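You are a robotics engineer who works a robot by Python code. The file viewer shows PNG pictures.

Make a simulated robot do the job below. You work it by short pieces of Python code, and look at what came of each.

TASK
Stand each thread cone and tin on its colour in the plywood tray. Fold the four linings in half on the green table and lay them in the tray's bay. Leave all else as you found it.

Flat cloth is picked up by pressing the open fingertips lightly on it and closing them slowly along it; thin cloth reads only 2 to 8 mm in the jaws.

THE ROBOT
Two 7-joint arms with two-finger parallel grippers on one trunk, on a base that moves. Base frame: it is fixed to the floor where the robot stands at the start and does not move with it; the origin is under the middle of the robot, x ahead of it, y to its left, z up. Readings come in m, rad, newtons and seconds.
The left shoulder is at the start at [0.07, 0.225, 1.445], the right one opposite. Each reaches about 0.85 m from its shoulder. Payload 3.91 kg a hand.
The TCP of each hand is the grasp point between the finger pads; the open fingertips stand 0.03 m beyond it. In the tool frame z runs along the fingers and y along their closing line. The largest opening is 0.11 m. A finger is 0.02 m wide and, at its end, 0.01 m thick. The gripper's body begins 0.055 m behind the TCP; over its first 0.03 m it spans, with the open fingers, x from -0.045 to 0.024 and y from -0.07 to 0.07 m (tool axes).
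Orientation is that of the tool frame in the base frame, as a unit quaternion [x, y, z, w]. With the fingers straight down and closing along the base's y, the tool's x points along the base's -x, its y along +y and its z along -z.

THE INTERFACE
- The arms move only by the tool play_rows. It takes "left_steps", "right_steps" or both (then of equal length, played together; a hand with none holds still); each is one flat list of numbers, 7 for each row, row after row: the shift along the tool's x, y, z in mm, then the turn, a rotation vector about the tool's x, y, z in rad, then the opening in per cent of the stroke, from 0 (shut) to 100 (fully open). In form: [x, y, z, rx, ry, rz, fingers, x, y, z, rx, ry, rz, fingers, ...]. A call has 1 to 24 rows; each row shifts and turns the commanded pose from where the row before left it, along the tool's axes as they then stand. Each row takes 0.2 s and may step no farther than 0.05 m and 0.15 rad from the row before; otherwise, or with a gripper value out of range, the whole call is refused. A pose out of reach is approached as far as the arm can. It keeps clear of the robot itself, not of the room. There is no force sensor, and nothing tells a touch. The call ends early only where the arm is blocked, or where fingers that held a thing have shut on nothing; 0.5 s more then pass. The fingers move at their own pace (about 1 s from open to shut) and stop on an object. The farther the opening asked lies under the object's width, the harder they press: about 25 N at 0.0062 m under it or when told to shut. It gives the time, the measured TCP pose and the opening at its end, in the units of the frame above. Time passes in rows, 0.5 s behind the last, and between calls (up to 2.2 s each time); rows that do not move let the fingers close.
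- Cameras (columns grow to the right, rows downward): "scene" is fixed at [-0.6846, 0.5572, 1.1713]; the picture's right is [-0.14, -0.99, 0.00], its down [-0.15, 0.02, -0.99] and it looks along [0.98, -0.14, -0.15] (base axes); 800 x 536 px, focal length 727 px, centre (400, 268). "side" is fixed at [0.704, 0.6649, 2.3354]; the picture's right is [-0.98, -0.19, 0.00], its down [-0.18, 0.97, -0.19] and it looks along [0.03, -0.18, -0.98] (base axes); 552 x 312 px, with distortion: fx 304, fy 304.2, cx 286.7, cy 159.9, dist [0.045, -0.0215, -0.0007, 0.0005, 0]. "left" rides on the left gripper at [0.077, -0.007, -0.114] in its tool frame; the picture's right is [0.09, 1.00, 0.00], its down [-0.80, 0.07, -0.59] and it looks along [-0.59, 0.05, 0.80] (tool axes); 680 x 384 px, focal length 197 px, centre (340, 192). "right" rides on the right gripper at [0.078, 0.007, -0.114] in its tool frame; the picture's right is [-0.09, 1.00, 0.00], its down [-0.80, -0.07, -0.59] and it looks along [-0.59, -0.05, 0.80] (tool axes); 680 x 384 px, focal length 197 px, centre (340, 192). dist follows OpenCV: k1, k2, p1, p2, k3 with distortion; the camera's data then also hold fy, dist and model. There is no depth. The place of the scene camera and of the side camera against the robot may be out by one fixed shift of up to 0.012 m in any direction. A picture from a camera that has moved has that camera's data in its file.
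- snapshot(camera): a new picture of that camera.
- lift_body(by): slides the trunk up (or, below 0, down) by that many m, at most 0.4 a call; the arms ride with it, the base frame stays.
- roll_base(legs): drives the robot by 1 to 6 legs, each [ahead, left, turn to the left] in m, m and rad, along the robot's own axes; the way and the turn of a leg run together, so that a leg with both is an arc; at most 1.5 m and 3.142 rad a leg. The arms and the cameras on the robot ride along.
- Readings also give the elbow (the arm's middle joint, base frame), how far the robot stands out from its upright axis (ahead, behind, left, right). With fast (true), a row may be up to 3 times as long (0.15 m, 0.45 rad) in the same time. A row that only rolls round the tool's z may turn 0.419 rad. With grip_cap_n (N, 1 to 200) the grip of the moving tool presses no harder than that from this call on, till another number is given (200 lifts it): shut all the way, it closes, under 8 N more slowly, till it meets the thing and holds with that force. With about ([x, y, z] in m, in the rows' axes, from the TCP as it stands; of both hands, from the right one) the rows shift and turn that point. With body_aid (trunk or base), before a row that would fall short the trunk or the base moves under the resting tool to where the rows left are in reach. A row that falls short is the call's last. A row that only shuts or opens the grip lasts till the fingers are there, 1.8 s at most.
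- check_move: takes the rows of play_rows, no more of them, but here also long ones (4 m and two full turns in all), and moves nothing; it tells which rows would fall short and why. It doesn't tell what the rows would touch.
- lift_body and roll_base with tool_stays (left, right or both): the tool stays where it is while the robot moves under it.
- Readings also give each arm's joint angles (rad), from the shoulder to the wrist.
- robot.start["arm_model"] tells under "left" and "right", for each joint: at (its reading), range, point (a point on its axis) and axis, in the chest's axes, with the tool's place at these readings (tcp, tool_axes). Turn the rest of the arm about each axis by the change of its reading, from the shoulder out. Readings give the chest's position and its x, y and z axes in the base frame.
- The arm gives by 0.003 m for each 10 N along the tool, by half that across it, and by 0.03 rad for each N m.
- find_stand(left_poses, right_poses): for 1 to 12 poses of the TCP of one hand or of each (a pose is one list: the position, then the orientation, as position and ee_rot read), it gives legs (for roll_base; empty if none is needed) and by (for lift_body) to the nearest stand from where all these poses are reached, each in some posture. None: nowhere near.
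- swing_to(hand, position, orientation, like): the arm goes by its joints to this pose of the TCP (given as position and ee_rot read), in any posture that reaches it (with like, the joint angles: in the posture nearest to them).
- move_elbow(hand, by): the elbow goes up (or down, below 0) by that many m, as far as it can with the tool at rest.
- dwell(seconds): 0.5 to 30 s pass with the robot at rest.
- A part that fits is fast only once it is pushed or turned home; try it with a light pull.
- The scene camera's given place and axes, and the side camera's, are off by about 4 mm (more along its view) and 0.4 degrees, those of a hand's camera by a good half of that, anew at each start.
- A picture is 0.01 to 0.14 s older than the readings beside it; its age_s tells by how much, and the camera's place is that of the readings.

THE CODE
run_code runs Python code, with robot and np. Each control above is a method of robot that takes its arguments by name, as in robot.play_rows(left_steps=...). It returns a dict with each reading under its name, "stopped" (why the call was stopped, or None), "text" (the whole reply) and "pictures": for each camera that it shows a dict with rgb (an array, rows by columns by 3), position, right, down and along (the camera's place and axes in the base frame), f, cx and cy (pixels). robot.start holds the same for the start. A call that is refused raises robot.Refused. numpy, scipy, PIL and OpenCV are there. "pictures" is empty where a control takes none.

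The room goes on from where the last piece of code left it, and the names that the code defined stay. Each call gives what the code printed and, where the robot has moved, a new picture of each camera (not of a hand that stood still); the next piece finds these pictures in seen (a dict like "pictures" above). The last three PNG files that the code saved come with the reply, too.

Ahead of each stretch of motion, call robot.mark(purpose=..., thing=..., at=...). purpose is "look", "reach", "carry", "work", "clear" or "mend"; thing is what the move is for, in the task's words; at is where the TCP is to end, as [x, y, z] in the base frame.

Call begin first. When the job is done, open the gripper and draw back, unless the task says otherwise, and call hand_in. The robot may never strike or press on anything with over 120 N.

Request:
begin()

```text
The code runs in /workdir/runs/start0.
clock: 0.0
left_position: [0.4292, 0.4535, 1.0318]
left_ee_rot: [0.0, 1.0, 0.0, 0.0]
left_opening: 0.11
left_joint angles: [0.119, 0.127, 0.487, 1.66, 0.222, -1.827, -0.714]
left_elbow: [0.123, 0.272, 1.153]
right_position: [0.4435, -0.0111, 1.0776]
right_ee_rot: [0.0, 1.0, -0.001, -0.001]
right_opening: 0.11
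right_joint angles: [0.176, -0.133, -0.473, 1.728, -0.099, -1.944, 0.581]
right_elbow: [0.139, -0.176, 1.156]
trunk travel left (down, up): [-0.94, 0.0]
robot x, y, heading: [0.0051, 0.0031, 0.003]
stands out: [0.5, 0.26, 0.52, 0.28]
chest position: [0.0046, 0.0021, 1.4448]
chest axes: [[1.0, 0.0, -0.0031], [0.0, 1.0, -0.0015], [0.0031, 0.0015, 1.0]]
at 0 s; pictures: scene, right, left, side
```

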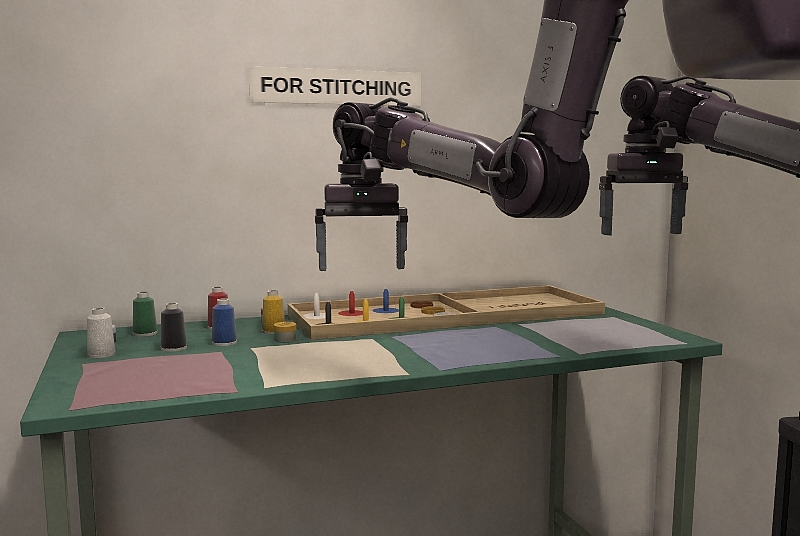

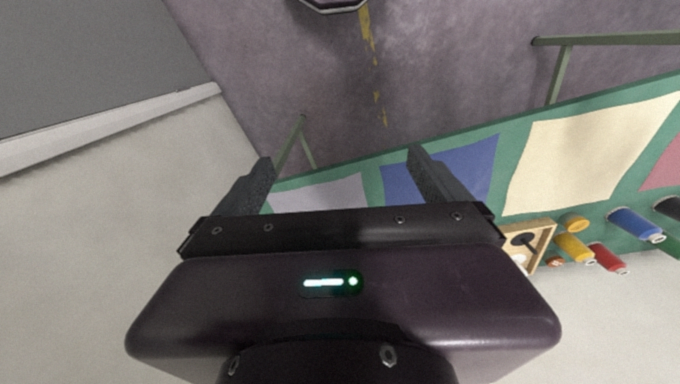

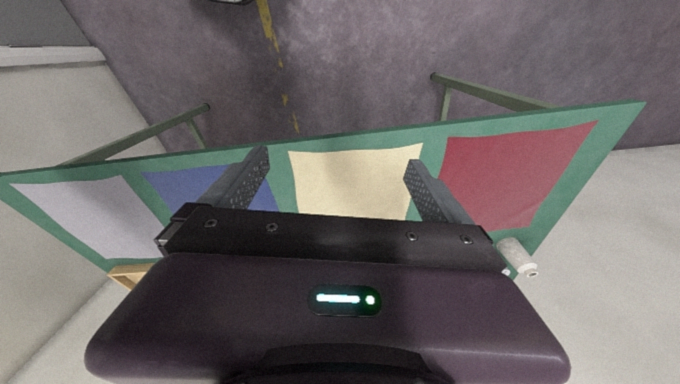

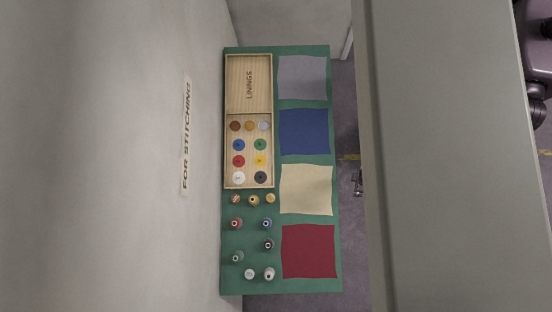

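```python
from PIL import Image
import cv2, json
print(robot.start.keys())
P=robot.start['pictures']
for k,v in P.items():
    print(k,{a:(b if a!='rgb' else b.shape) for a,b in v.items()})
def crop(rgb,x0,y0,x1,y1,s,name):
    im=Image.fromarray(rgb[y0:y1,x0:x1]).resize(((x1-x0)*s,(y1-y0)*s),Image.BICUBIC); im.save(name)
crop(P['side']['rgb'],205,35,355,305,5,'side.png')
crop(P['scene']['rgb'],60,260,460,420,4,'sc1.png')
crop(P['scene']['rgb'],380,260,740,400,4,'sc2.png')
print(robot.start['arm_model'])
print(robot.start['text'])
```

```text
dict_keys(['stopped', 'text', 'clock', 'left_position', 'left_ee_rot', 'left_opening', 'left_joint angles', 'left_elbow', 'right_position', 'right_ee_rot', 'right_opening', 'right_joint angles', 'right_elbow', 'trunk travel left (down, up)', 'robot x, y, heading', 'stands out', 'chest position', 'chest axes', 'pictures', 'arm_model'])
scene {'position': array([-0.6846,  0.5572,  1.1713]), 'right': array([-0.1438, -0.9896,  0.    ]), 'down': array([-0.1465,  0.0213, -0.989 ]), 'along': array([ 0.9787, -0.1422, -0.1481]), 'f': 726.7, 'cx': 400.0, 'cy': 268.0, 'age_s': 0.09, 'rgb': (536, 800, 3)}
right {'position': array([ 0.367 , -0.0034,  1.1915]), 'right': array([ 0.0876,  0.9961, -0.0022]), 'down': array([ 0.8031, -0.0694,  0.5917]), 'along': array([ 0.5893, -0.0536, -0.8062]), 'f': 197.0, 'cx': 340.0, 'cy': 192.0, 'age_s': 0.027, 'rgb': (384, 680, 3)}
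left {'position': array([0.3515, 0.447 , 1.1467]), 'right': array([-0.0881,  0.9962, -0.0015]), 'down': array([0.8027, 0.0719, 0.5921]), 'along': array([ 0.5898,  0.0511, -0.8058]), 'f': 197.0, 'cx': 340.0, 'cy': 192.0, 'age_s': 0.047, 'rgb': (384, 680, 3)}
side {'position': array([0.704 , 0.6649, 2.3354]), 'right': array([-0.9823, -0.1876,  0.    ]), 'down': array([-0.1843,  0.9652, -0.1855]), 'along': array([ 0.0348, -0.1822, -0.9826]), 'f': 304.0, 'cx': 286.7, 'cy': 159.9, 'fy': 304.2, 'dist': array([ 0.045 , -0.0215, -0.0007,  0.0005,  0.    ]), 'model': 'radial', 'age_s': 0.119, 'rgb': (312, 552, 3)}
{'left': {'at': [0.11921, 0.12689, 0.48747, 1.65894, 0.22131, -1.82771, -0.71419], 'range': [[-1.15192, 2.96706], [-0.40143, 2.56563], [-2.56563, 2.56563], [0.03491, 2.51327], [-1.46608, 1.46608], [-2.00713, 2.00713], [-3.00197, 3.00197]], 'point': [[0.0654, 0.1529, 0.0006], [0.0654, 0.2229, 0.0007], [0.0764, 0.2344, -0.0879], [0.1192, 0.2706, -0.2912], [0.367, 0.4026, -0.2383], [0.4217, 0.45, -0.2188], [0.422, 0.4502, -0.2738]], 'axis': [[0.0, -1.0, -0.0015], [0.9925, -0.0002, 0.1221], [-0.1212, -0.128, 0.9843], [0.4786, -0.8763, -0.0551], [-0.1973, -0.1684, 0.9658], [0.6547, -0.7559, 0.0019], [-0.0055, -0.0022, 1.0]], 'slides': [False, False, False, False, False, False, False], 'tcp': [0.4227, 0.4505, -0.4088], 'tool_axes': [[-1.0, 0.0004, -0.0055], [0.0004, 1.0, 0.0022], [0.0055, 0.0022, -1.0]]}, 'right': {'at': [0.17575, -0.13195, -0.47333, 1.72753, -0.09861, -1.94412, 0.58085], 'range': [[-1.15192, 2.96706], [-0.40143, 2.56563], [-2.56563, 2.56563], [0.03491, 2.51327], [-1.46608, 1.46608], [-2.00713, 2.00713], [-3.00197, 3.00197]], 'point': [[0.0654, -0.1571, 0.0002], [0.0654, -0.2271, 0.0001], [0.0813, -0.2151, -0.0877], [0.1357, -0.1782, -0.2882], [0.3776, -0.0529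, -0.202], [0.4358, -0.0147, -0.1743], [0.4361, -0.0145, -0.2293]], 'axis': [[0.0, -1.0, -0.0015], [-0.984, 0.0003, -0.178], [0.1764, 0.133, -0.9753], [0.4695, -0.8822, -0.0354], [0.3093, 0.2019, -0.9293], [0.5487, -0.836, 0.001], [0.0048, 0.002, -1.0]], 'slides': [False, False, False, False, False, False, False], 'tcp': [0.4367, -0.0143, -0.3643], 'tool_axes': [[-1.0, 0.0002, -0.0048], [0.0001, 1.0, 0.002], [0.0048, 0.002, -1.0]]}}
clock: 0.0
left_position: [0.4292, 0.4535, 1.0318]
left_ee_rot: [0.0, 1.0, 0.0, 0.0]
left_opening: 0.11
left_joint angles: [0.119, 0.127, 0.487, 1.66, 0.222, -1.827, -0.714]
left_elbow: [0.123, 0.272, 1.153]
right_position: [0.4435, -0.0111, 1.0776]
right_ee_rot: [0.0, 1.0, -0.001, -0.001]
right_opening: 0.11
right_joint angles: [0.176, -0.133, -0.473, 1.728, -0.099, -1.944, 0.581]
right_elbow: [0.139, -0.176, 1.156]
trunk travel left (down, up): [-0.94, 0.0]
robot x, y, heading: [0.0051, 0.0031, 0.003]
stands out: [0.5, 0.26, 0.52, 0.28]
chest position: [0.0046, 0.0021, 1.4448]
chest axes: [[1.0, 0.0, -0.0031], [0.0, 1.0, -0.0015], [0.0031, 0.0015, 1.0]]
at 0 s; pictures: side.png, sc1.png, sc2.png
```

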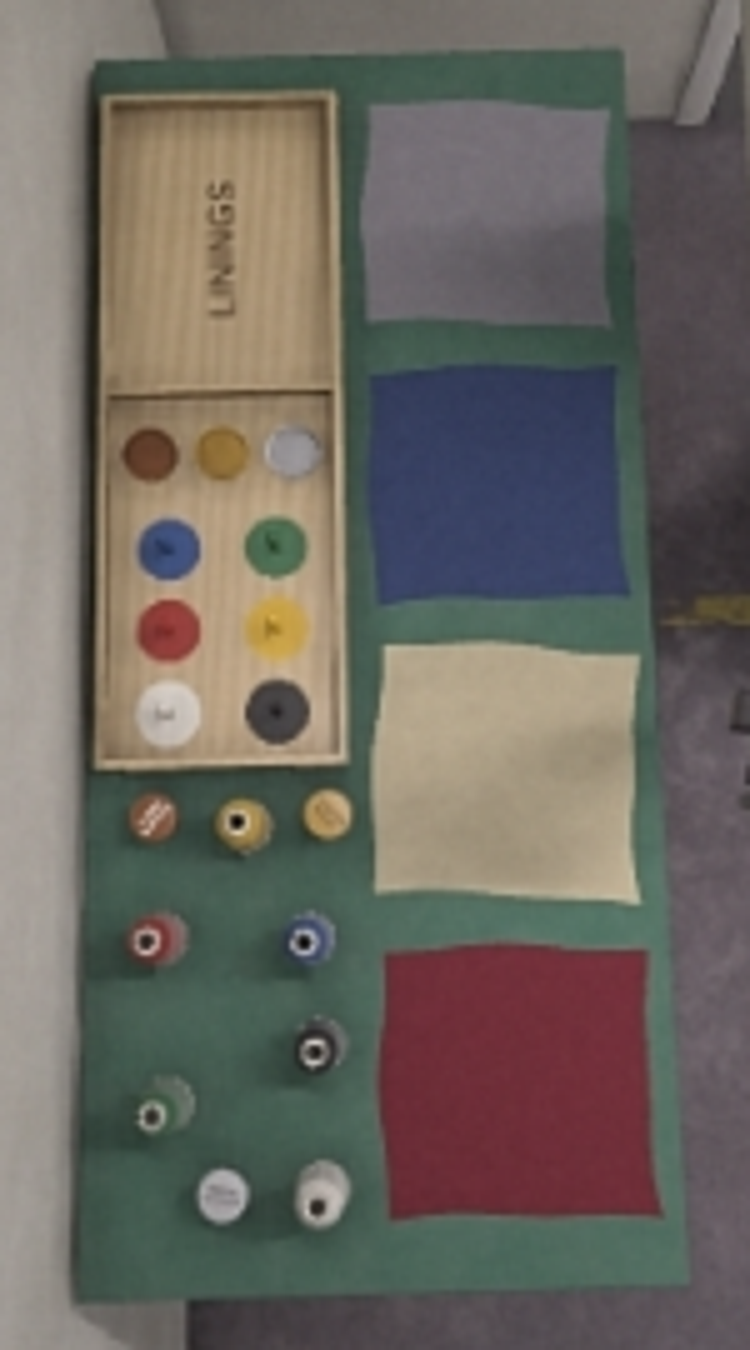

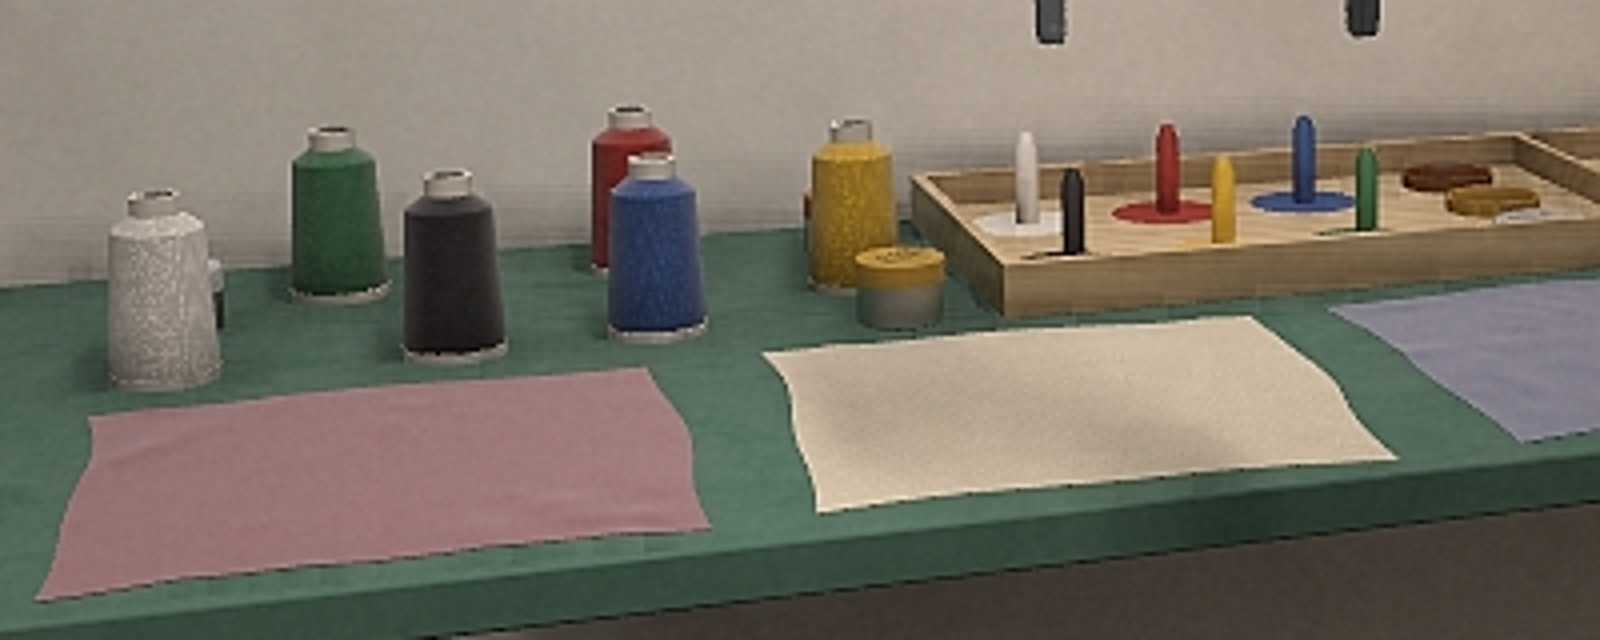

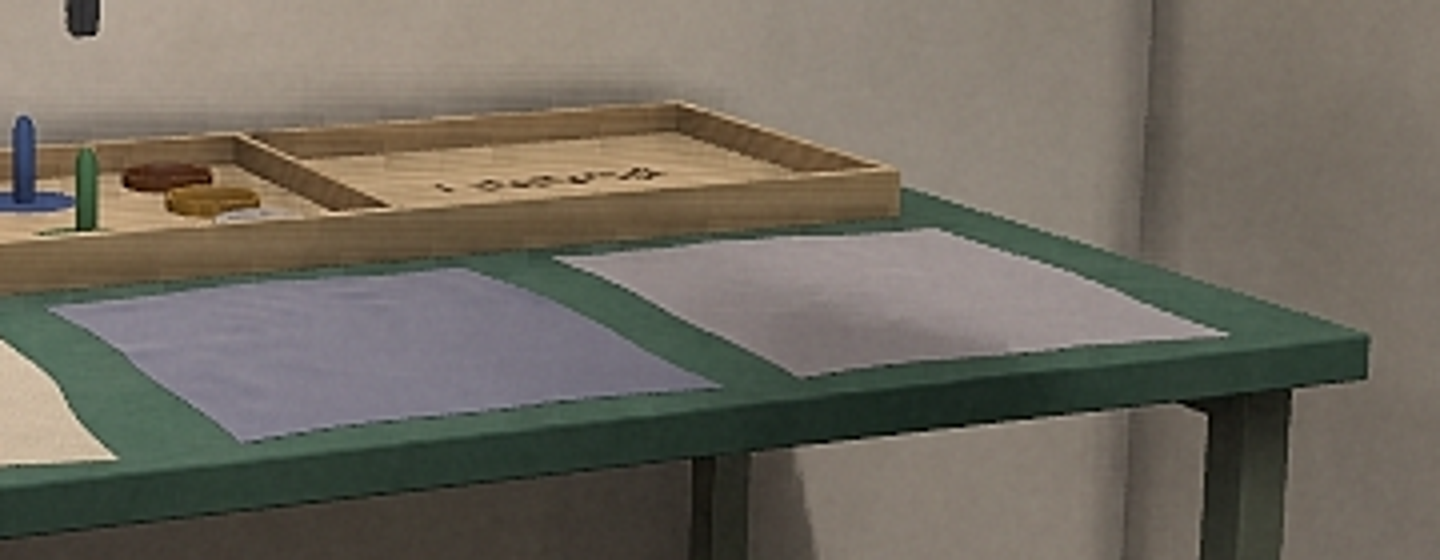

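```python
from scipy.spatial.transform import Rotation as Rot
from scipy.optimize import least_squares
np.set_printoptions(precision=4,suppress=True,linewidth=160)
def ray(c,u,v):
    if 'dist' in c:
        K=np.array([[c['f'],0,c['cx']],[0,c['fy'],c['cy']],[0,0,1.]])
        x,y=cv2.undistortPoints(np.array([[[u,v]]],float),K,np.array(c['dist'],float))[0,0]
    else:
        x=(u-c['cx'])/c['f']; y=(v-c['cy'])/c['f']
    d=np.array(c['right'])*x+np.array(c['down'])*y+np.array(c['along'])
    return np.array(c['position'],float), d/np.linalg.norm(d)
def proj(c,p):
    p=np.atleast_2d(np.array(p,float))-c['position']
    q=np.stack([p@c['right'],p@c['down'],p@c['along']],1)
    if 'dist' in c:
        K=np.array([[c['f'],0,c['cx']],[0,c['fy'],c['cy']],[0,0,1.]])
        r=cv2.projectPoints(q,np.zeros(3),np.zeros(3),K,np.array(c['dist'],float))[0][:,0]
    else:
        r=np.stack([c['cx']+c['f']*q[:,0]/q[:,2],c['cy']+c['f']*q[:,1]/q[:,2]],1)
    return r[0] if len(r)==1 else r
def onz(c,u,v,z):
    o,d=ray(c,u,v); return o+d*(z-o[2])/d[2]
def tri(*obs):
    A=np.zeros((3,3));b=np.zeros(3);R=[]
    for c,u,v in obs:
        o,d=ray(c,u,v);M=np.eye(3)-np.outer(d,d);A+=M;b+=M@o;R.append((o,M))
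    p=np.linalg.solve(A,b)
    return p,[round(float(np.linalg.norm(M@(p-o))),4) for o,M in R]
S0=P['scene'];D0=P['side'];L0=P['left'];R0=P['right']
sd=lambda X,Y:(D0,205+X/5,35+Y/5)
s1=lambda X,Y:(S0,60+X/4,260+Y/4)
s2=lambda X,Y:(S0,380+X/4,260+Y/4)
pts={'tab FR':(sd(622,50),s2(1368,335)),'tab FL':(sd(690,1283),(S0,21,422.5)),
'red NL':(sd(662,1217),s1(37,600)),'red NR':(sd(647,951),s1(710,527)),'red FL':(sd(390,1218),s1(90,416)),'red FR':(sd(386,954),s1(645,368)),
'cream NL':(sd(641,903),s1(817,513)),'cream NR':(sd(640,656),s1(1398,459)),'cream FL':(sd(375,892),s1(763,353)),'cream FR':(sd(385,646),s1(1251,317)),
'blue NL':(sd(630,594),s2(241,442)),'blue NR':(sd(616,366),s2(722,387)),'blue FL':(sd(380,604),s2(48,309)),'blue FR':(sd(371,377),s2(464,268)),
'grey NL':(sd(611,326),s2(801,377)),'grey NR':(sd(610,110),s2(1231,335)),'grey FL':(sd(367,321),s2(552,258)),'grey FR':(sd(370,105),s2(936,229)),
'white top':(sd(317,1207),s1(153,194)),'green top':(sd(151,1116),s1(331,130)),'black top':(sd(315,1052),s1(447,174)),'red top':(sd(146,942),s1(629,109)),'blue top':(sd(303,942),s1(652,157)),'yel top':(sd(237,822),s1(851,122)),
'gold tin':(sd(327,814),s1(899,257)),
'tray NL':(sd(347,765),s1(1004,265)),'tray FL':(sd(96,769),s1(912,175)),'tray NR':(sd(336,91),s2(899,170)),'tray FR':(sd(100,95),s2(680,102)),
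}
for k,v in pts.items(): print(k,*tri(*v))
```

```text
tab FR [ 0.6476 -0.2972  0.7985] [0.0021, 0.0021]
tab FL [0.379  0.951  0.7986] [0.0002, 0.0002]
red NL [0.4147 0.8967 0.8019] [0.0013, 0.0013]
red NR [0.4667 0.6557 0.8017] [0.0019, 0.0019]
red FL [0.6683 0.9464 0.8025] [0.0014, 0.0014]
red FR [0.7185 0.706  0.8021] [0.0029, 0.0029]
cream NL [0.4796 0.6124 0.8014] [0.0004, 0.0004]
cream NR [0.5196 0.3669 0.8012] [0.0013, 0.0013]
cream FL [0.7405 0.6502 0.8016] [0.0019, 0.0019]
cream FR [0.7776 0.4044 0.8014] [0.0025, 0.0025]
blue NL [0.5403 0.3066 0.8006] [0.0005, 0.0005]
blue NR [0.5945 0.0649 0.8008] [0.0008, 0.0008]
blue FL [0.791  0.3622 0.8008] [0.0025, 0.0025]
blue FR [0.8467 0.1226 0.8014] [0.0036, 0.0036]
grey NL [0.6069 0.0212 0.8005] [0.0014, 0.0014]
grey NR [ 0.6489 -0.2232  0.801 ] [0.002, 0.002]
grey FL [0.8631 0.0647 0.802 ] [0.0014, 0.0014]
grey FR [ 0.9072 -0.1821  0.8005] [0.0033, 0.0033]
white top [0.7367 0.9321 0.8913] [0.0025, 0.0025]
green top [0.9001 0.8834 0.891 ] [0.0031, 0.0031]
black top [0.765  0.8017 0.8914] [0.0025, 0.0025]
red top [0.9386 0.7333 0.8915] [0.0039, 0.0039]
blue top [0.7955 0.7069 0.8913] [0.0032, 0.0032]
yel top [0.8786 0.6102 0.8916] [0.0033, 0.0033]
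gold tin [0.8004 0.5846 0.8342] [0.0028, 0.0028]
tray NL [0.7906 0.5322 0.8303] [0.004, 0.004]
tray FL [1.0335 0.5817 0.8308] [0.0048, 0.0048]
tray NR [ 0.9425 -0.1742  0.8296] [0.0025, 0.0025]
tray FR [ 1.1898 -0.1241  0.8289] [0.0046, 0.0046]
at 0 s; pictures: none, as the robot has not moved
```

```python
crop(R0['rgb'],260,0,420,60,6,'r.png')
crop(S0['rgb'],640,380,800,536,5,'s.png')
crop(S0['rgb'],270,275,470,345,8,'s3.png')
for z in (0.05,0.15,0.25,0.35): print(z,onz(R0,330,13,z),onz(R0,360,8,z),onz(R0,300,1,z),onz(L0,230,4,z),onz(L0,250,1,z))
TH=np.arctan2(0.2686,1.248);print(np.degrees(TH))
ea=np.array([np.cos(TH),np.sin(TH),0]);eb=np.array([-np.sin(TH),np.cos(TH),0])
def toT(p): p=np.array(p); return np.array([p@ea,p@eb,p[2]])
def toW(a,b,z): return a*ea+b*eb+np.array([0,0,z])
for k,v in pts.items(): print(k,toT(tri(*v)[0]))
for k,(X,Y,z) in {'white':(168,713,.806),'black':(278,712,.806),'red':(168,630,.806),'yel':(277,628,.806),'blue':(169,549,.806),'green':(276,547,.806),'brown':(151,454,.812),'gold':(222,453,.812),'silver':(293,452,.812),'brown tin':(153,816,.834),'silver tin':(223,1196,.834),'tabBL':(78,1302,.8),'tabBR':(96,62,.8),'div':(220,391,.83)}.items():
    print(k,toT(onz(*sd(X,Y),z)))
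```

```text
0.05 [ 0.2439 -0.0383  0.05  ] [0.2394 0.091  0.05  ] [ 0.1956 -0.1594  0.05  ] [ 0.2498 -0.0123  0.05  ] [0.2337 0.0703 0.05  ]
0.15 [ 0.2547 -0.0353  0.15  ] [0.2506 0.0827 0.15  ] [ 0.2106 -0.1458  0.15  ] [0.2591 0.0296 0.15  ] [0.2444 0.1046 0.15  ]
0.25 [ 0.2655 -0.0322  0.25  ] [0.2618 0.0744 0.25  ] [ 0.2256 -0.1321  0.25  ] [0.2684 0.0715 0.25  ] [0.2551 0.139  0.25  ]
0.35 [ 0.2763 -0.0291  0.35  ] [0.2729 0.0662 0.35  ] [ 0.2406 -0.1184  0.35  ] [0.2776 0.1133 0.35  ] [0.2659 0.1733 0.35  ]
12.146166466098835
tab FR [ 0.5706 -0.4268  0.7985]
tab FL [0.5707 0.85   0.7986]
red NL [0.5941 0.7894 0.8019]
red NR [0.5942 0.5428 0.8017]
red FL [0.8525 0.7846 0.8025]
red FR [0.8509 0.539  0.8021]
cream NL [0.5977 0.4978 0.8014]
cream NR [0.5852 0.2493 0.8012]
cream FL [0.8607 0.4798 0.8016]
cream FR [0.8453 0.2317 0.8014]
blue NL [0.5927 0.1861 0.8006]
blue NR [ 0.5949 -0.0616  0.8008]
blue FL [0.8495 0.1877 0.8008]
blue FR [ 0.8535 -0.0583  0.8014]
grey NL [ 0.5978 -0.107   0.8005]
grey NR [ 0.5874 -0.3547  0.801 ]
grey FL [ 0.8574 -0.1184  0.802 ]
grey FR [ 0.8486 -0.3689  0.8005]
white top [0.9163 0.7562 0.8913]
green top [1.0659 0.6742 0.891 ]
black top [0.9165 0.6228 0.8914]
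red top [1.0718 0.5194 0.8915]
blue top [0.9264 0.5237 0.8913]
yel top [0.9873 0.4117 0.8916]
gold tin [0.9054 0.4031 0.8342]
tray NL [0.8849 0.354  0.8303]
tray FL [1.1327 0.3512 0.8308]
tray NR [ 0.8847 -0.3686  0.8296]
tray FR [ 1.1371 -0.3716  0.8289]
white [1.0669 0.2987 0.806 ]
black [0.9557 0.3003 0.806 ]
red [1.0674 0.2133 0.806 ]
yel [0.956  0.2138 0.806 ]
blue [1.0668 0.1283 0.806 ]
green [0.9564 0.1286 0.806 ]
brown [1.0851 0.0279 0.812 ]
gold [1.0113 0.0284 0.812 ]
silver [0.9375 0.029  0.812 ]
brown tin [1.0765 0.4036 0.834 ]
silver tin [1.0075 0.7571 0.834 ]
tabBL [1.1475 0.853  0.8   ]
tabBR [ 1.1494 -0.4226  0.8   ]
div [ 1.0111 -0.0327  0.83  ]
at 0 s; pictures: r.png, s.png, s3.png
```

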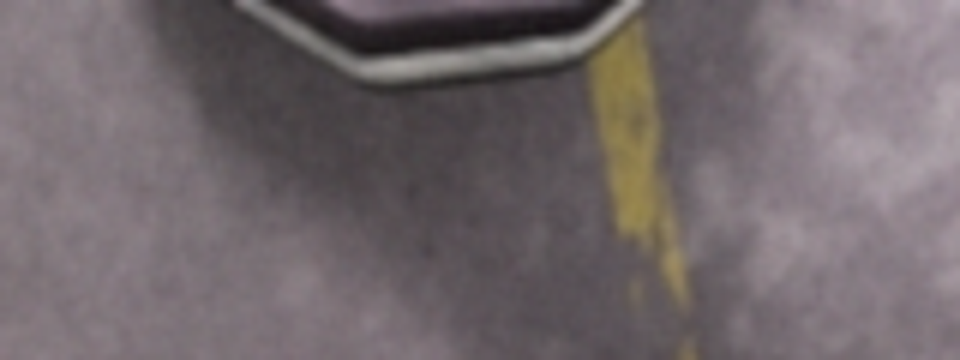

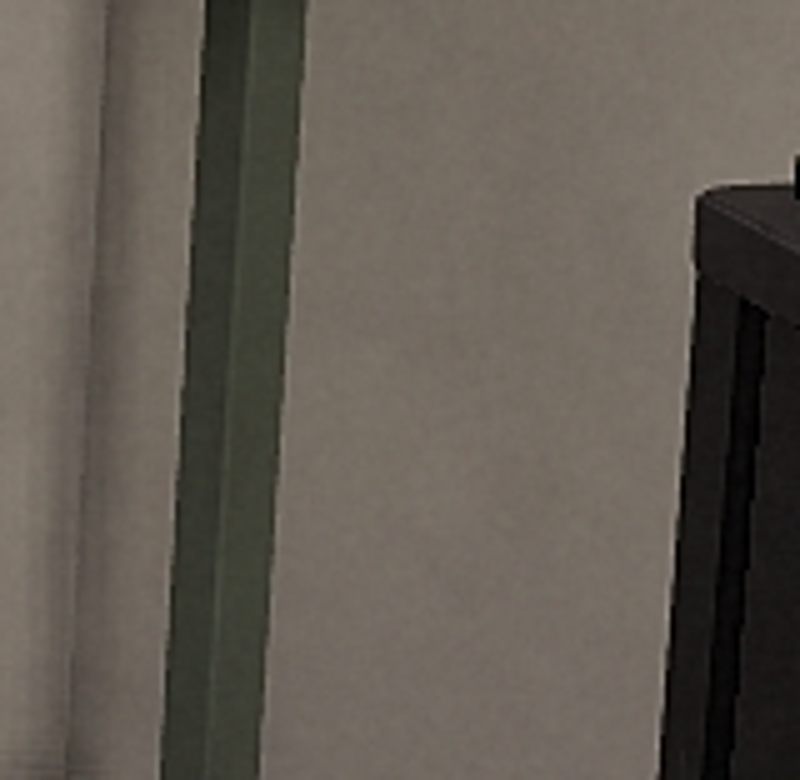

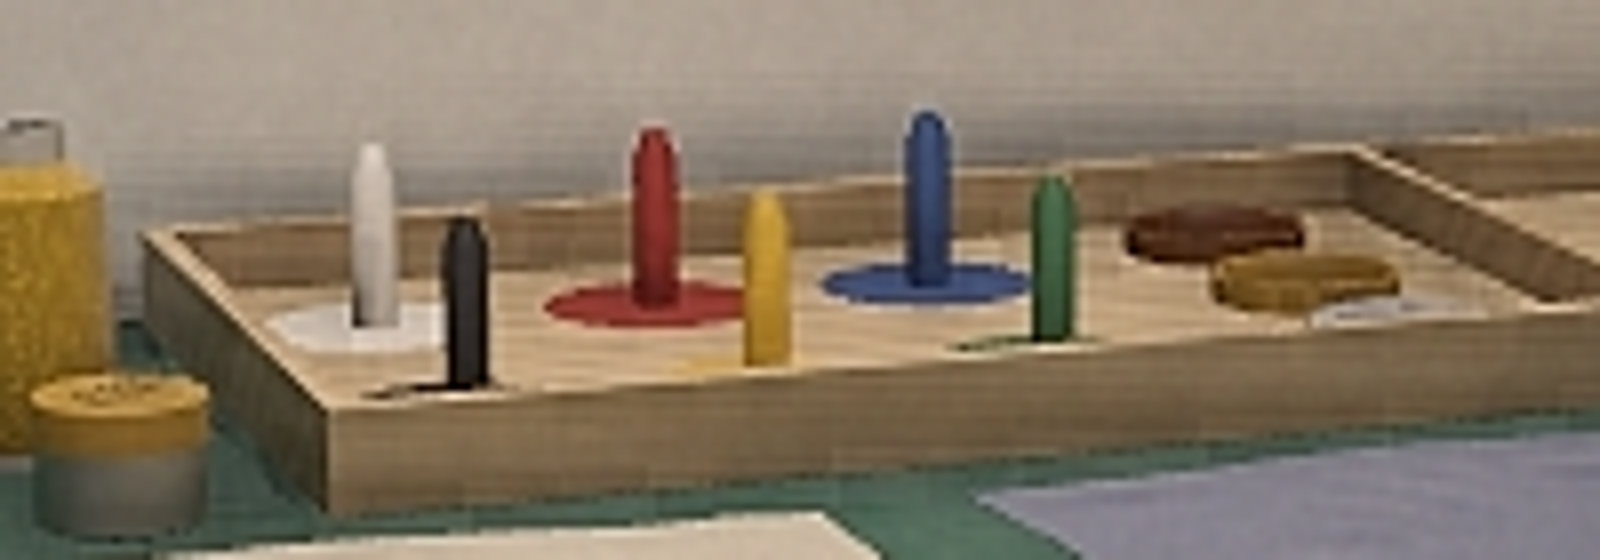

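```python
AM=robot.start['arm_model']
def rotv(ax,t):
    x,y,z=ax;K=np.array([[0,-z,y],[z,0,-x],[-y,x,0]]);return np.eye(3)+np.sin(t)*K+(1-np.cos(t))*K@K
ARM={h:dict(at=np.array(AM[h]['at']),rng=np.array(AM[h]['range']),pt=np.array(AM[h]['point']),ax=np.array([np.array(a)/np.linalg.norm(a) for a in AM[h]['axis']]),tcp=np.array(AM[h]['tcp']),R=Rot.from_matrix(np.array(AM[h]['tool_axes']).T).as_matrix()) for h in AM}
def fk(h,q,full=False):
    m=ARM[h];R=np.eye(3);t=np.zeros(3);pts=[];axs=[]
    for i in range(7):
        pts.append(R@m['pt'][i]+t);axs.append(R@m['ax'][i])
        Ri=rotv(m['ax'][i],q[i]-m['at'][i]);t=t+R@(m['pt'][i]-Ri@m['pt'][i]);R=R@Ri
    p=R@m['tcp']+t;Rt=R@m['R']
    return (p,Rt,np.array(pts),np.array(axs)) if full else (p,Rt)
def ik(h,p,R,q0,margin=0.03,it=150):
    m=ARM[h];q=np.array(q0,float);lo=m['rng'][:,0]+margin;hi=m['rng'][:,1]-margin
    for k in range(it):
        pp,RR,pts,axs=fk(h,q,True)
        e=np.r_[p-pp,0.3*Rot.from_matrix(R@RR.T).as_rotvec()]
        if np.linalg.norm(e)<2e-4: break
        J=np.r_[np.cross(axs,pp-pts).T,0.3*axs.T]
        for _ in range(3):
            dq=J.T@np.linalg.solve(J@J.T+1e-4*np.eye(6),e)
            bad=((q<=lo+1e-6)&(dq<0))|((q>=hi-1e-6)&(dq>0))
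            if not bad.any():break
            J[:,bad]=0
        dq*=min(1,0.25/(np.abs(dq).max()+1e-9));q=np.clip(q+dq,lo,hi)
    return q,np.linalg.norm(e)
Rz=lambda t:rotv([0,0,1],t)
RD=np.diag([-1.,1,-1])
def Rtab(yaw=0,tilt=0,lean=0):
    # table frame; yaw (deg) about z, tilt: fingers point ahead (about closing axis), lean: about tool x
    return Rz(np.radians(yaw))@RD@rotv([0,1,0],-np.radians(tilt))@rotv([1,0,0],np.radians(lean))
print(Rtab(0,30))
pick={'white':(.916,.756),'black':(.9165,.623),'blue':(.926,.524),'yellow':(.987,.412),'green':(1.066,.674),'red':(1.072,.519),'gold':(.905,.403),'brown':(1.0765,.404),'silver':(1.0075,.757)}
place={'white':(1.067,.299),'black':(.956,.300),'blue':(1.067,.128),'yellow':(.956,.214),'green':(.956,.129),'red':(1.067,.213),'gold':(1.011,.028),'brown':(1.085,.028),'silver':(.9375,.029)}
for (ra,rb,cz,tilt) in [(0.42,0.15,1.25,25),(0.42,0.15,1.2,20),(0.45,0.15,1.25,20),(0.45,0.15,1.3,25)]:
    print('stand',ra,rb,cz,tilt)
    for k in pick:
        out=[]
        for (a,b) in (pick[k],place[k]):
            z=0.845 if k in('gold','brown','silver') else 0.87
            yaw=np.degrees(np.arctan2(b-rb-.223,a-ra-.065))*0.7
            q,e=ik('left',np.array([a-ra,b-rb,z-cz]),Rtab(yaw,tilt),ARM['left']['at'])
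            out.append(f'{e:.3f} elb {q[3]:.2f} q5 {q[4]:.2f} q6 {q[5]:.2f}')
        print('  ',k,out)
```

```text
[[-0.866  0.     0.5  ]
 [ 0.     1.     0.   ]
 [-0.5    0.    -0.866]]
stand 0.42 0.15 1.25 25
   white ['0.000 elb 1.34 q5 0.33 q6 -1.35', '0.000 elb 1.30 q5 0.33 q6 -1.32']
   black ['0.000 elb 1.69 q5 0.36 q6 -1.43', '0.000 elb 1.77 q5 0.36 q6 -1.43']
   blue ['0.000 elb 1.81 q5 0.38 q6 -1.44', '0.000 elb 1.05 q5 0.30 q6 -1.24']
   yellow ['0.000 elb 1.67 q5 0.36 q6 -1.42', '0.000 elb 1.70 q5 0.35 q6 -1.43']
   green ['0.000 elb 0.89 q5 0.28 q6 -1.18', '0.000 elb 1.56 q5 0.33 q6 -1.40']
   red ['0.000 elb 1.21 q5 0.32 q6 -1.29', '0.000 elb 1.21 q5 0.32 q6 -1.29']
   gold ['0.000 elb 1.92 q5 0.38 q6 -1.37', '0.000 elb 1.00 q5 0.28 q6 -1.18']
   brown ['0.000 elb 1.22 q5 0.32 q6 -1.24', '0.001 elb 0.33 q5 -0.33 q6 -0.89']
   silver ['0.000 elb 0.85 q5 0.27 q6 -1.13', '0.000 elb 1.33 q5 0.31 q6 -1.29']
stand 0.42 0.15 1.2 20
   white ['0.000 elb 1.37 q5 0.36 q6 -1.56', '0.000 elb 1.33 q5 0.32 q6 -1.54']
   black ['0.000 elb 1.72 q5 0.38 q6 -1.66', '0.000 elb 1.81 q5 0.32 q6 -1.68']
   blue ['0.000 elb 1.85 q5 0.37 q6 -1.69', '0.000 elb 1.07 q5 0.28 q6 -1.44']
   yellow ['0.000 elb 1.71 q5 0.35 q6 -1.65', '0.000 elb 1.73 q5 0.29 q6 -1.66']
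   green ['0.000 elb 0.90 q5 0.30 q6 -1.38', '0.000 elb 1.59 q5 0.27 q6 -1.63']
   red ['0.000 elb 1.23 q5 0.33 q6 -1.50', '0.000 elb 1.24 q5 0.31 q6 -1.50']
   gold ['0.000 elb 1.98 q5 0.35 q6 -1.63', '0.000 elb 1.04 q5 0.25 q6 -1.39']
   brown ['0.000 elb 1.26 q5 0.33 q6 -1.46', '0.003 elb 0.38 q5 -0.47 q6 -1.07']
   silver ['0.000 elb 0.89 q5 0.30 q6 -1.33', '0.000 elb 1.38 q5 0.25 q6 -1.51']
stand 0.45 0.15 1.25 20
   white ['0.000 elb 1.39 q5 0.35 q6 -1.47', '0.000 elb 1.39 q5 0.33 q6 -1.45']
   black ['0.000 elb 1.74 q5 0.38 q6 -1.54', '0.000 elb 1.84 q5 0.34 q6 -1.55']
   blue ['0.000 elb 1.87 q5 0.38 q6 -1.56', '0.000 elb 1.14 q5 0.30 q6 -1.38']
   yellow ['0.000 elb 1.74 q5 0.36 q6 -1.54', '0.000 elb 1.76 q5 0.32 q6 -1.54']
   green ['0.000 elb 0.98 q5 0.31 q6 -1.32', '0.000 elb 1.62 q5 0.30 q6 -1.52']
   red ['0.000 elb 1.29 q5 0.34 q6 -1.42', '0.000 elb 1.30 q5 0.32 q6 -1.43']
   gold ['0.000 elb 1.98 q5 0.37 q6 -1.48', '0.000 elb 1.08 q5 0.28 q6 -1.31']
   brown ['0.000 elb 1.31 q5 0.33 q6 -1.38', '0.000 elb 0.58 q5 -0.15 q6 -1.13']
   silver ['0.000 elb 0.94 q5 0.30 q6 -1.26', '0.000 elb 1.39 q5 0.28 q6 -1.41']
stand 0.45 0.15 1.3 25
   white ['0.000 elb 1.34 q5 0.29 q6 -1.25', '0.000 elb 1.33 q5 0.34 q6 -1.22']
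   black ['0.000 elb 1.68 q5 0.32 q6 -1.30', '0.000 elb 1.77 q5 0.38 q6 -1.29']
   blue ['0.000 elb 1.80 q5 0.34 q6 -1.30', '0.000 elb 1.08 q5 0.31 q6 -1.15']
   yellow ['0.000 elb 1.68 q5 0.36 q6 -1.29', '0.000 elb 1.69 q5 0.38 q6 -1.29']
   green ['0.000 elb 0.93 q5 0.27 q6 -1.11', '0.000 elb 1.56 q5 0.37 q6 -1.28']
   red ['0.000 elb 1.24 q5 0.31 q6 -1.20', '0.000 elb 1.24 q5 0.33 q6 -1.20']
   gold ['0.000 elb 1.89 q5 0.36 q6 -1.21', '0.000 elb 1.00 q5 0.30 q6 -1.08']
   brown ['0.000 elb 1.24 q5 0.31 q6 -1.14', '0.000 elb 0.46 q5 -0.09 q6 -0.90']
   silver ['0.000 elb 0.86 q5 0.24 q6 -1.05', '0.000 elb 1.31 q5 0.35 q6 -1.18']
at 0 s; pictures: none, as the robot has not moved
```

```python
print(robot.start['left_position'],robot.start['left_ee_rot'],robot.start['chest axes'])
print('wall',toT(onz(R0,220,83,0)),toT(onz(R0,0,140,0)),toT(onz(L0,100,48,0)))
print('legs',toT(onz(R0,303,117,0)),toT(onz(R0,533,41,0)),toT(onz(L0,207,106,0)),toT(onz(L0,435,77,0)))
RT=Rz(TH)
ST={'r':robot.start}
def upd(r):
    if 'left_position' in r: ST['r']=r
    return r
def pose(h):
    r=ST['r'];return RT.T@np.array(r[h+'_position']),RT.T@Rot.from_quat(r[h+'_ee_rot']).as_matrix()
def base():
    x,y,t=ST['r']['robot x, y, heading'];p=toT([x,y,0]);return p[0],p[1],t-TH
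def opn(h): return ST['r'][h+'_opening']
def show():
    r=ST['r']
    for h in('left','right'):
        p,R=pose(h);print(h,p,'z',R[:,2],'y',R[:,1],'open',opn(h),'q',np.round(r[h+'_joint angles'],2),'elb',toT(r[h+'_elbow']))
    print('base',np.round(base(),4),'chest z',r['chest position'][2],'stopped',r['stopped'],'t',r['clock'])
def leg_to(a,b,t=0):
    a0,b0,t0=base();d=Rz(-t0)[:2,:2]@np.array([a-a0,b-b0]);th=t-t0
    V=np.eye(2) if abs(th)<1e-6 else np.array([[np.sin(th),-(1-np.cos(th))],[1-np.cos(th),np.sin(th)]])/th
    u=np.linalg.solve(V,d);return [float(u[0]),float(u[1]),float(th)]
def dense(wps,blend,N=60):
    # wps: list of (p,R,g); returns a dense path with rounded corners, as arrays over the parameter u (0..len-1)
    n=len(wps)-1;u=np.linspace(0,n,n*N+1)
    Pp=np.array([w[0] for w in wps]);R0_=wps[0][1]
    rv=np.array([Rot.from_matrix(w[1]@R0_.T).as_rotvec() for w in wps]);g=np.array([w[2] for w in wps],float)
    X=np.c_[Pp,rv,g];Y=np.stack([np.interp(u,np.arange(n+1),X[:,j]) for j in range(7)],1)
    L=np.maximum(np.linalg.norm(np.diff(Pp,axis=0),axis=1),1e-6)
    for i in range(1,n):
        bl=blend[i-1] if hasattr(blend,'__len__') else blend
        if bl<=0: continue
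        f0=min(0.5,bl/L[i-1]);f1=min(0.5,bl/L[i])
        A=X[i]+(X[i-1]-X[i])*f0;B=X[i]+(X[i+1]-X[i])*f1
        m=(u>=i-f0)&(u<=i+f1);s=np.where(u[m]<i,0.5*(u[m]-i+f0)/f0,0.5+0.5*(u[m]-i)/f1)[:,None]
        Y[m]=(1-s)**2*A+2*s*(1-s)*X[i]+s**2*B
    return u,Y,R0_
def plan(W,v=0.04,w=0.12,blend=0.04,acc=0.014,v0=0.008,v1=0.006,nmin=1):
    # W: {hand:[(p,R,g),...]} with equally many waypoints, the first being the start; v: step per row (one number or one per leg)
    D={h:dense(W[h],blend) for h in W};u=list(D.values())[0][0];n=int(round(u[-1]))
    vv=np.array(v if hasattr(v,'__len__') else [v]*n,float)[np.minimum(u[:-1].astype(int),n-1)]
    ds=np.max([np.maximum(np.linalg.norm(np.diff(D[h][1][:,:3],axis=0),axis=1),np.linalg.norm(np.diff(D[h][1][:,3:6],axis=0),axis=1)*0.04/w) for h in D],0)+1e-9
    sp=np.r_[vv,vv[-1]];sp[0]=min(sp[0],v0);sp[-1]=min(sp[-1],v1)
    for i in range(1,len(sp)): sp[i]=min(sp[i],np.sqrt(sp[i-1]**2+2*acc*ds[i-1]))
    for i in range(len(sp)-2,-1,-1): sp[i]=min(sp[i],np.sqrt(sp[i+1]**2+2*acc*ds[i]))
    t=np.r_[0,np.cumsum(2*ds/(sp[1:]+sp[:-1]))];k=max(nmin,int(np.ceil(t[-1])))
    tt=np.linspace(0,t[-1],k+1);out={}
    for h in D:
        Y=np.stack([np.interp(tt,t,D[h][1][:,j]) for j in range(7)],1)
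        out[h]=[(y[:3],Rot.from_rotvec(y[3:6]).as_matrix()@D[h][2],y[6]) for y in Y]
    return out
def rows_of(seq):
    rows=[]
    for (p0,Ra,_),(p1,Rb,g) in zip(seq[:-1],seq[1:]):
        rows.append([*(Ra.T@(p1-p0)*1000),*Rot.from_matrix(Ra.T@Rb).as_rotvec(),float(np.clip(g/0.11*100,0,100))])
    return np.array(rows)
GR={'left':0.11,'right':0.11}
def cur(h): p,R=pose(h);return (p,R,GR[h])
def check(PL):
    kw={h+'_steps':[float(x) for x in rows_of(PL[h])[:24].ravel()] for h in PL}
    return robot.check_move(**kw)['text']
def play(PL,**kw):
    Rw={h:rows_of(PL[h]) for h in PL};n=len(list(Rw.values())[0])
    for i in range(0,n,24):
        r=upd(robot.play_rows(**{h+'_steps':[float(x) for x in Rw[h][i:i+24].ravel()] for h in Rw},**kw))
        for h in PL: GR[h]=PL[h][min(i+24,n)][2]
        if r['stopped']: print('STOPPED',r['stopped']);break
    for h in PL:
        p,R=pose(h);print(h,'rows',n,'err mm',np.round((p-PL[h][-1][0])*1000,1),'rot',np.round(Rot.from_matrix(R@PL[h][-1][1].T).as_rotvec(),3),'open',opn(h))
    return r
def mark(purpose,thing,p): robot.mark(purpose=purpose,thing=thing,at=[float(x) for x in RT@np.array(p)])
def sim(h,seq,stand,q0=None):
    a,b,t,cz=stand;q=np.array(ST['r'][h+'_joint angles'] if q0 is None else q0);Q=[];E=[];EL=[]
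    for p,R,_ in seq:
        q,e=ik(h,Rz(-t)@(p-np.array([a,b,cz])),Rz(-t)@R,q);Q.append(q);E.append(e);EL.append(Rz(t)@fk(h,q,True)[2][3]+np.array([a,b,cz]))
    Q=np.array(Q);EL=np.array(EL);print(h,'maxerr',round(max(E),4),'qmin',np.round(Q.min(0),2),'qmax',np.round(Q.max(0),2),'elb',np.round(EL.min(0),2),np.round(EL.max(0),2));return Q
show();print(leg_to(0.44,0.12))
for cz in(1.26,1.30):
  for k in pick:
    seq=[]
    for (a,b) in (pick[k],place[k]):
        yaw=np.degrees(np.arctan2(b-.12-.223,a-.44-.065))*0.6
        for z in (0.85,0.99): seq.append((np.array([a,b,z]),Rtab(yaw,22),0))
    print(k,end=' ');sim('left',seq,(0.44,0.12,0,cz))
```

```text
[0.4292, 0.4535, 1.0318] [0.0, 1.0, 0.0, 0.0] [[1.0, 0.0, -0.0031], [0.0, 1.0, -0.0015], [0.0031, 0.0015, 1.0]]
wall [ 0.3146 -0.7407  0.    ] [ 0.174  -2.2716  0.    ] [ 0.3007 -0.7599  0.    ]
legs [ 0.6077 -0.3876 -0.    ] [0.6068 0.8081 0.    ] [ 0.6046 -0.3931  0.    ] [0.6168 0.8228 0.    ]
left [0.515  0.353  1.0318] z [ 0.  0. -1.] y [0.2104 0.9776 0.    ] open 0.11 q [ 0.12  0.13  0.49  1.66  0.22 -1.83 -0.71] elb [0.1775 0.24   1.153 ]
right [ 0.4312 -0.1042  1.0776] z [-0.0024 -0.0015 -1.    ] y [ 0.2104  0.9776 -0.002 ] open 0.11 q [ 0.18 -0.13 -0.47  1.73 -0.1  -1.94  0.58] elb [ 0.0989 -0.2013  1.156 ]
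base [ 0.0056  0.002  -0.209 ] chest z 1.4448 stopped None t 0.0
[0.42044490250033656, 0.16300128725992322, 0.2089905963287489]
white left maxerr 0.0001 qmin [ 0.41 -0.13 -0.23  1.2   0.28 -1.7  -0.76] qmax [ 0.55  0.37  0.9   1.52  0.55 -1.31 -0.37] elb [0.64 0.3  1.  ] [0.68 0.46 1.03]
black left maxerr 0.0001 qmin [ 0.03 -0.03 -0.29  1.6   0.32 -1.84 -0.68] qmax [ 0.29  0.19  0.7   1.99  0.49 -1.42 -0.22] elb [0.54 0.33 0.96] [0.61 0.41 0.99]
blue left maxerr 0.0001 qmin [ 0.11 -0.24 -0.44  1.11  0.33 -1.83 -0.59] qmax [ 0.64  0.15  0.46  1.97  0.43 -1.26 -0.13] elb [0.56 0.27 0.97] [0.7  0.39 1.04]
yellow left maxerr 0.0001 qmin [ 0.09 -0.06 -0.5   1.65  0.36 -1.83 -0.43] qmax [ 0.33  0.13  0.15  1.92  0.52 -1.4  -0.14] elb [0.55 0.33 0.96] [0.62 0.38 0.98]
green left maxerr 0.0001 qmin [ 0.18 -0.09 -0.71  0.75  0.24 -1.81 -0.59] qmax [ 0.8   0.32  0.6   1.79  0.64 -1.15 -0.16] elb [0.58 0.3  0.97] [0.72 0.45 1.08]
red left maxerr 0.0001 qmin [ 0.43 -0.18 -0.36  1.16  0.3  -1.67 -0.5 ] qmax [ 0.62  0.15  0.38  1.45  0.55 -1.28 -0.3 ] elb [0.65 0.28 1.  ] [0.69 0.39 1.03]
gold left maxerr 0.0002 qmin [-0.11 -0.28 -0.63  1.14  0.29 -1.86 -0.44] qmax [ 0.6   0.16  0.12  2.17  0.44 -1.29  0.03] elb [0.49 0.25 0.96] [0.68 0.39 1.03]
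brown left maxerr 0.0 qmin [ 0.45 -0.37 -0.44  0.68  0.14 -1.67 -0.4 ] qmax [ 0.8   0.07  0.15  1.48  0.42 -1.13  0.13] elb [0.66 0.23 1.  ] [0.72 0.36 1.08]
silver left maxerr 0.0001 qmin [ 0.27 -0.19 -0.84  0.74  0.23 -1.76 -0.65] qmax [ 0.76  0.43  0.75  1.64  0.57 -1.15 -0.06] elb [0.6  0.27 0.98] [0.7  0.48 1.08]
white left maxerr 0.0001 qmin [ 0.41 -0.18 -0.2   1.09  0.24 -1.59 -0.76] qmax [ 0.5   0.32  0.95  1.46  0.62 -1.19 -0.46] elb [0.64 0.29 1.04] [0.67 0.45 1.06]
black left maxerr 0.0001 qmin [ 0.02 -0.11 -0.31  1.5   0.29 -1.73 -0.71] qmax [ 0.27  0.14  0.76  1.93  0.62 -1.29 -0.33] elb [0.53 0.31 1.  ] [0.6  0.39 1.02]
blue left maxerr 0.0002 qmin [ 0.12 -0.27 -0.43  0.99  0.32 -1.72 -0.63] qmax [ 0.59  0.08  0.53  1.92  0.48 -1.14 -0.19] elb [0.56 0.26 1.01] [0.68 0.37 1.07]
yellow left maxerr 0.0001 qmin [ 0.06 -0.12 -0.53  1.55  0.34 -1.72 -0.48] qmax [ 0.27  0.1   0.2   1.87  0.64 -1.29 -0.25] elb [0.54 0.31 1.  ] [0.6  0.37 1.02]
green left maxerr 0.0002 qmin [ 0.13 -0.18 -0.74  0.57  0.21 -1.71 -0.61] qmax [ 0.79  0.31  0.63  1.72  0.82 -1.01 -0.32] elb [0.56 0.28 1.01] [0.72 0.45 1.11]
red left maxerr 0.0001 qmin [ 0.43 -0.23 -0.34  1.04  0.28 -1.57 -0.52] qmax [ 0.58  0.11  0.43  1.4   0.61 -1.17 -0.37] elb [0.65 0.27 1.04] [0.69 0.38 1.06]
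gold left maxerr 0.0002 qmin [-0.11 -0.32 -0.64  1.01  0.34 -1.74 -0.51] qmax [ 0.54  0.12  0.18  2.11  0.52 -1.16 -0.05] elb [0.49 0.24 1.  ] [0.67 0.38 1.07]
brown left maxerr 0.0 qmin [ 0.46 -0.37 -0.45  0.48  0.03 -1.57 -0.43] qmax [ 0.81  0.03  0.21  1.43  0.43 -0.98  0.26] elb [0.66 0.23 1.04] [0.72 0.35 1.12]
silver left maxerr 0.0001 qmin [ 0.21 -0.26 -0.88  0.56  0.2  -1.66 -0.68] qmax [ 0.75  0.42  0.78  1.57  0.77 -1.01 -0.24] elb [0.58 0.25 1.02] [0.7  0.48 1.12]
at 0 s; pictures: none, as the robot has not moved
```

```python
STAND=(0.44,0.12,0.0,1.27)
def from_stand(p,R,stand):
    a,b,t,cz=stand;a0,b0,t0=base();z0=ST['r']['chest position'][2]
    M=Rz(t0-t);return M@(np.array(p)-np.array([a,b,cz]))+np.array([a0,b0,z0]),M@R
TILT=22
Rg=Rtab(0,TILT)
pl=np.array([.905,.403,.822])-0.022*Rg[:,2]+np.array([-0.02,0,0.085])
Lp=from_stand(pl,Rg,STAND);Rp=from_stand([.80,-.22,.98],Rtab(35,32),STAND)
PL=plan({'left':[cur('left'),(*Lp,0.062)],'right':[cur('right'),(*Rp,0.11)]})
print(pl,Lp[0],Rp[0],len(PL['left']));print(check(PL))
for h in PL: sim(h,PL[h],(*base(),1.4448))
```

```text
[0.8768 0.403  0.9274] [0.4916 0.1882 1.1022] [ 0.2873 -0.4053  1.1548] 12
right hand would fall short: row 2, 3, 4, 5, 6, 7, 8, 9, 10, 11 (row 2: the arm would meet the robot's body; short by 0.024 m and 0.052 rad; another posture of the arm reaches the last pose; with body_aid the robot looks for a place from which the rows are in reach)
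left maxerr 0.0002 qmin [-0.15 -0.07  0.13  1.64  0.22 -1.82 -0.71] qmax [ 0.13  0.13  0.48  2.16  0.32 -1.63 -0.46] elb [0.09 0.19 1.15] [0.18 0.24 1.15]
right maxerr 0.0157 qmin [-0.22 -0.37 -0.47  1.71 -0.24 -1.98 -1.76] qmax [ 0.18 -0.07  0.63  2.37  0.54 -1.79  0.58] elb [-0.   -0.21  1.15] [ 0.1  -0.12  1.17]
at 0 s; pictures: scene, side
```

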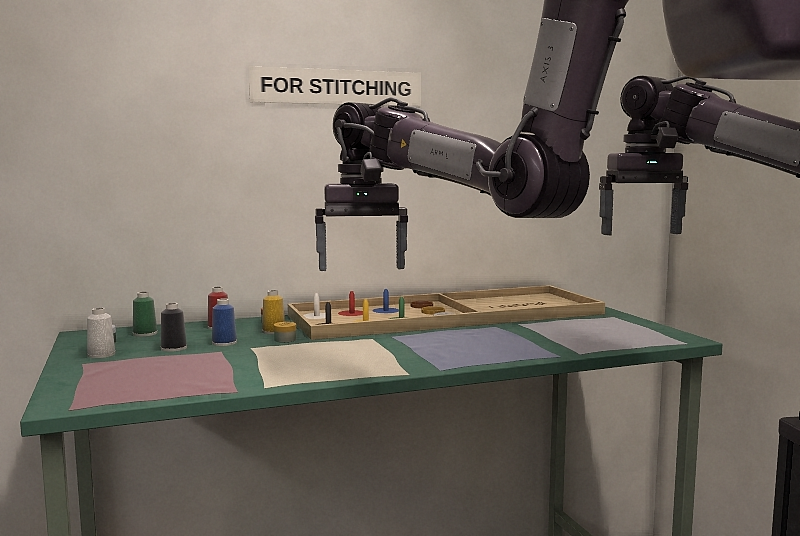

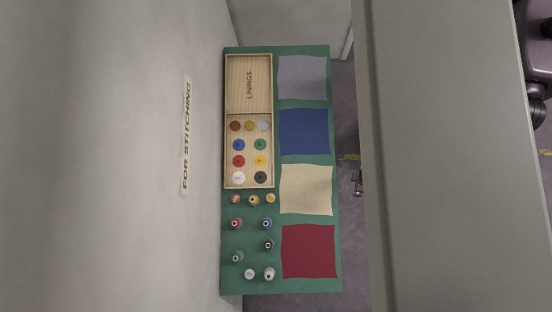

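```python
for tgt,yaw,tilt in [([.86,-.20,.97],0,28),([.86,-.20,.97],15,30),([.88,-.22,.98],10,30),([.84,-.18,.97],0,25)]:
    Rp=from_stand(tgt,Rtab(yaw,tilt),STAND)
    PL=plan({'left':[cur('left'),(*Lp,0.062)],'right':[cur('right'),(*Rp,0.11)]})
    print(tgt,yaw,tilt,len(PL['left']),check(PL))
```

```text
[0.86, -0.2, 0.97] 0 28 11 right hand would fall short: row 4, 5, 6, 7, 8, 9, 10 (row 4: the arm would meet the robot's body; short by 0.037 m and 0.052 rad; another posture of the arm reaches the last pose; with body_aid the robot looks for a place from which the rows are in reach)
[0.86, -0.2, 0.97] 15 30 11 right hand would fall short: row 2, 3, 4, 5, 6, 7, 8, 9 (row 2: the arm would meet the robot's body; short by 0.017 m and 0.035 rad; another posture of the arm reaches the last pose; with body_aid the robot looks for a place from which the rows are in reach)
[0.88, -0.22, 0.98] 10 30 12 right hand would fall short: row 3, 4, 5, 6, 7, 8, 9, 10, 11 (row 3: the arm would meet the robot's body; short by 0.035 m and 0.052 rad; another posture of the arm reaches the last pose; with body_aid the robot looks for a place from which the rows are in reach)
[0.84, -0.18, 0.97] 0 25 11 right hand would fall short: row 4, 5, 6, 7, 8, 9, 10 (row 4: the arm would meet the robot's body; short by 0.036 m and 0.052 rad; another posture of the arm reaches the last pose; with body_aid the robot looks for a place from which the rows are in reach)
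at 0 s; pictures: scene, side
```

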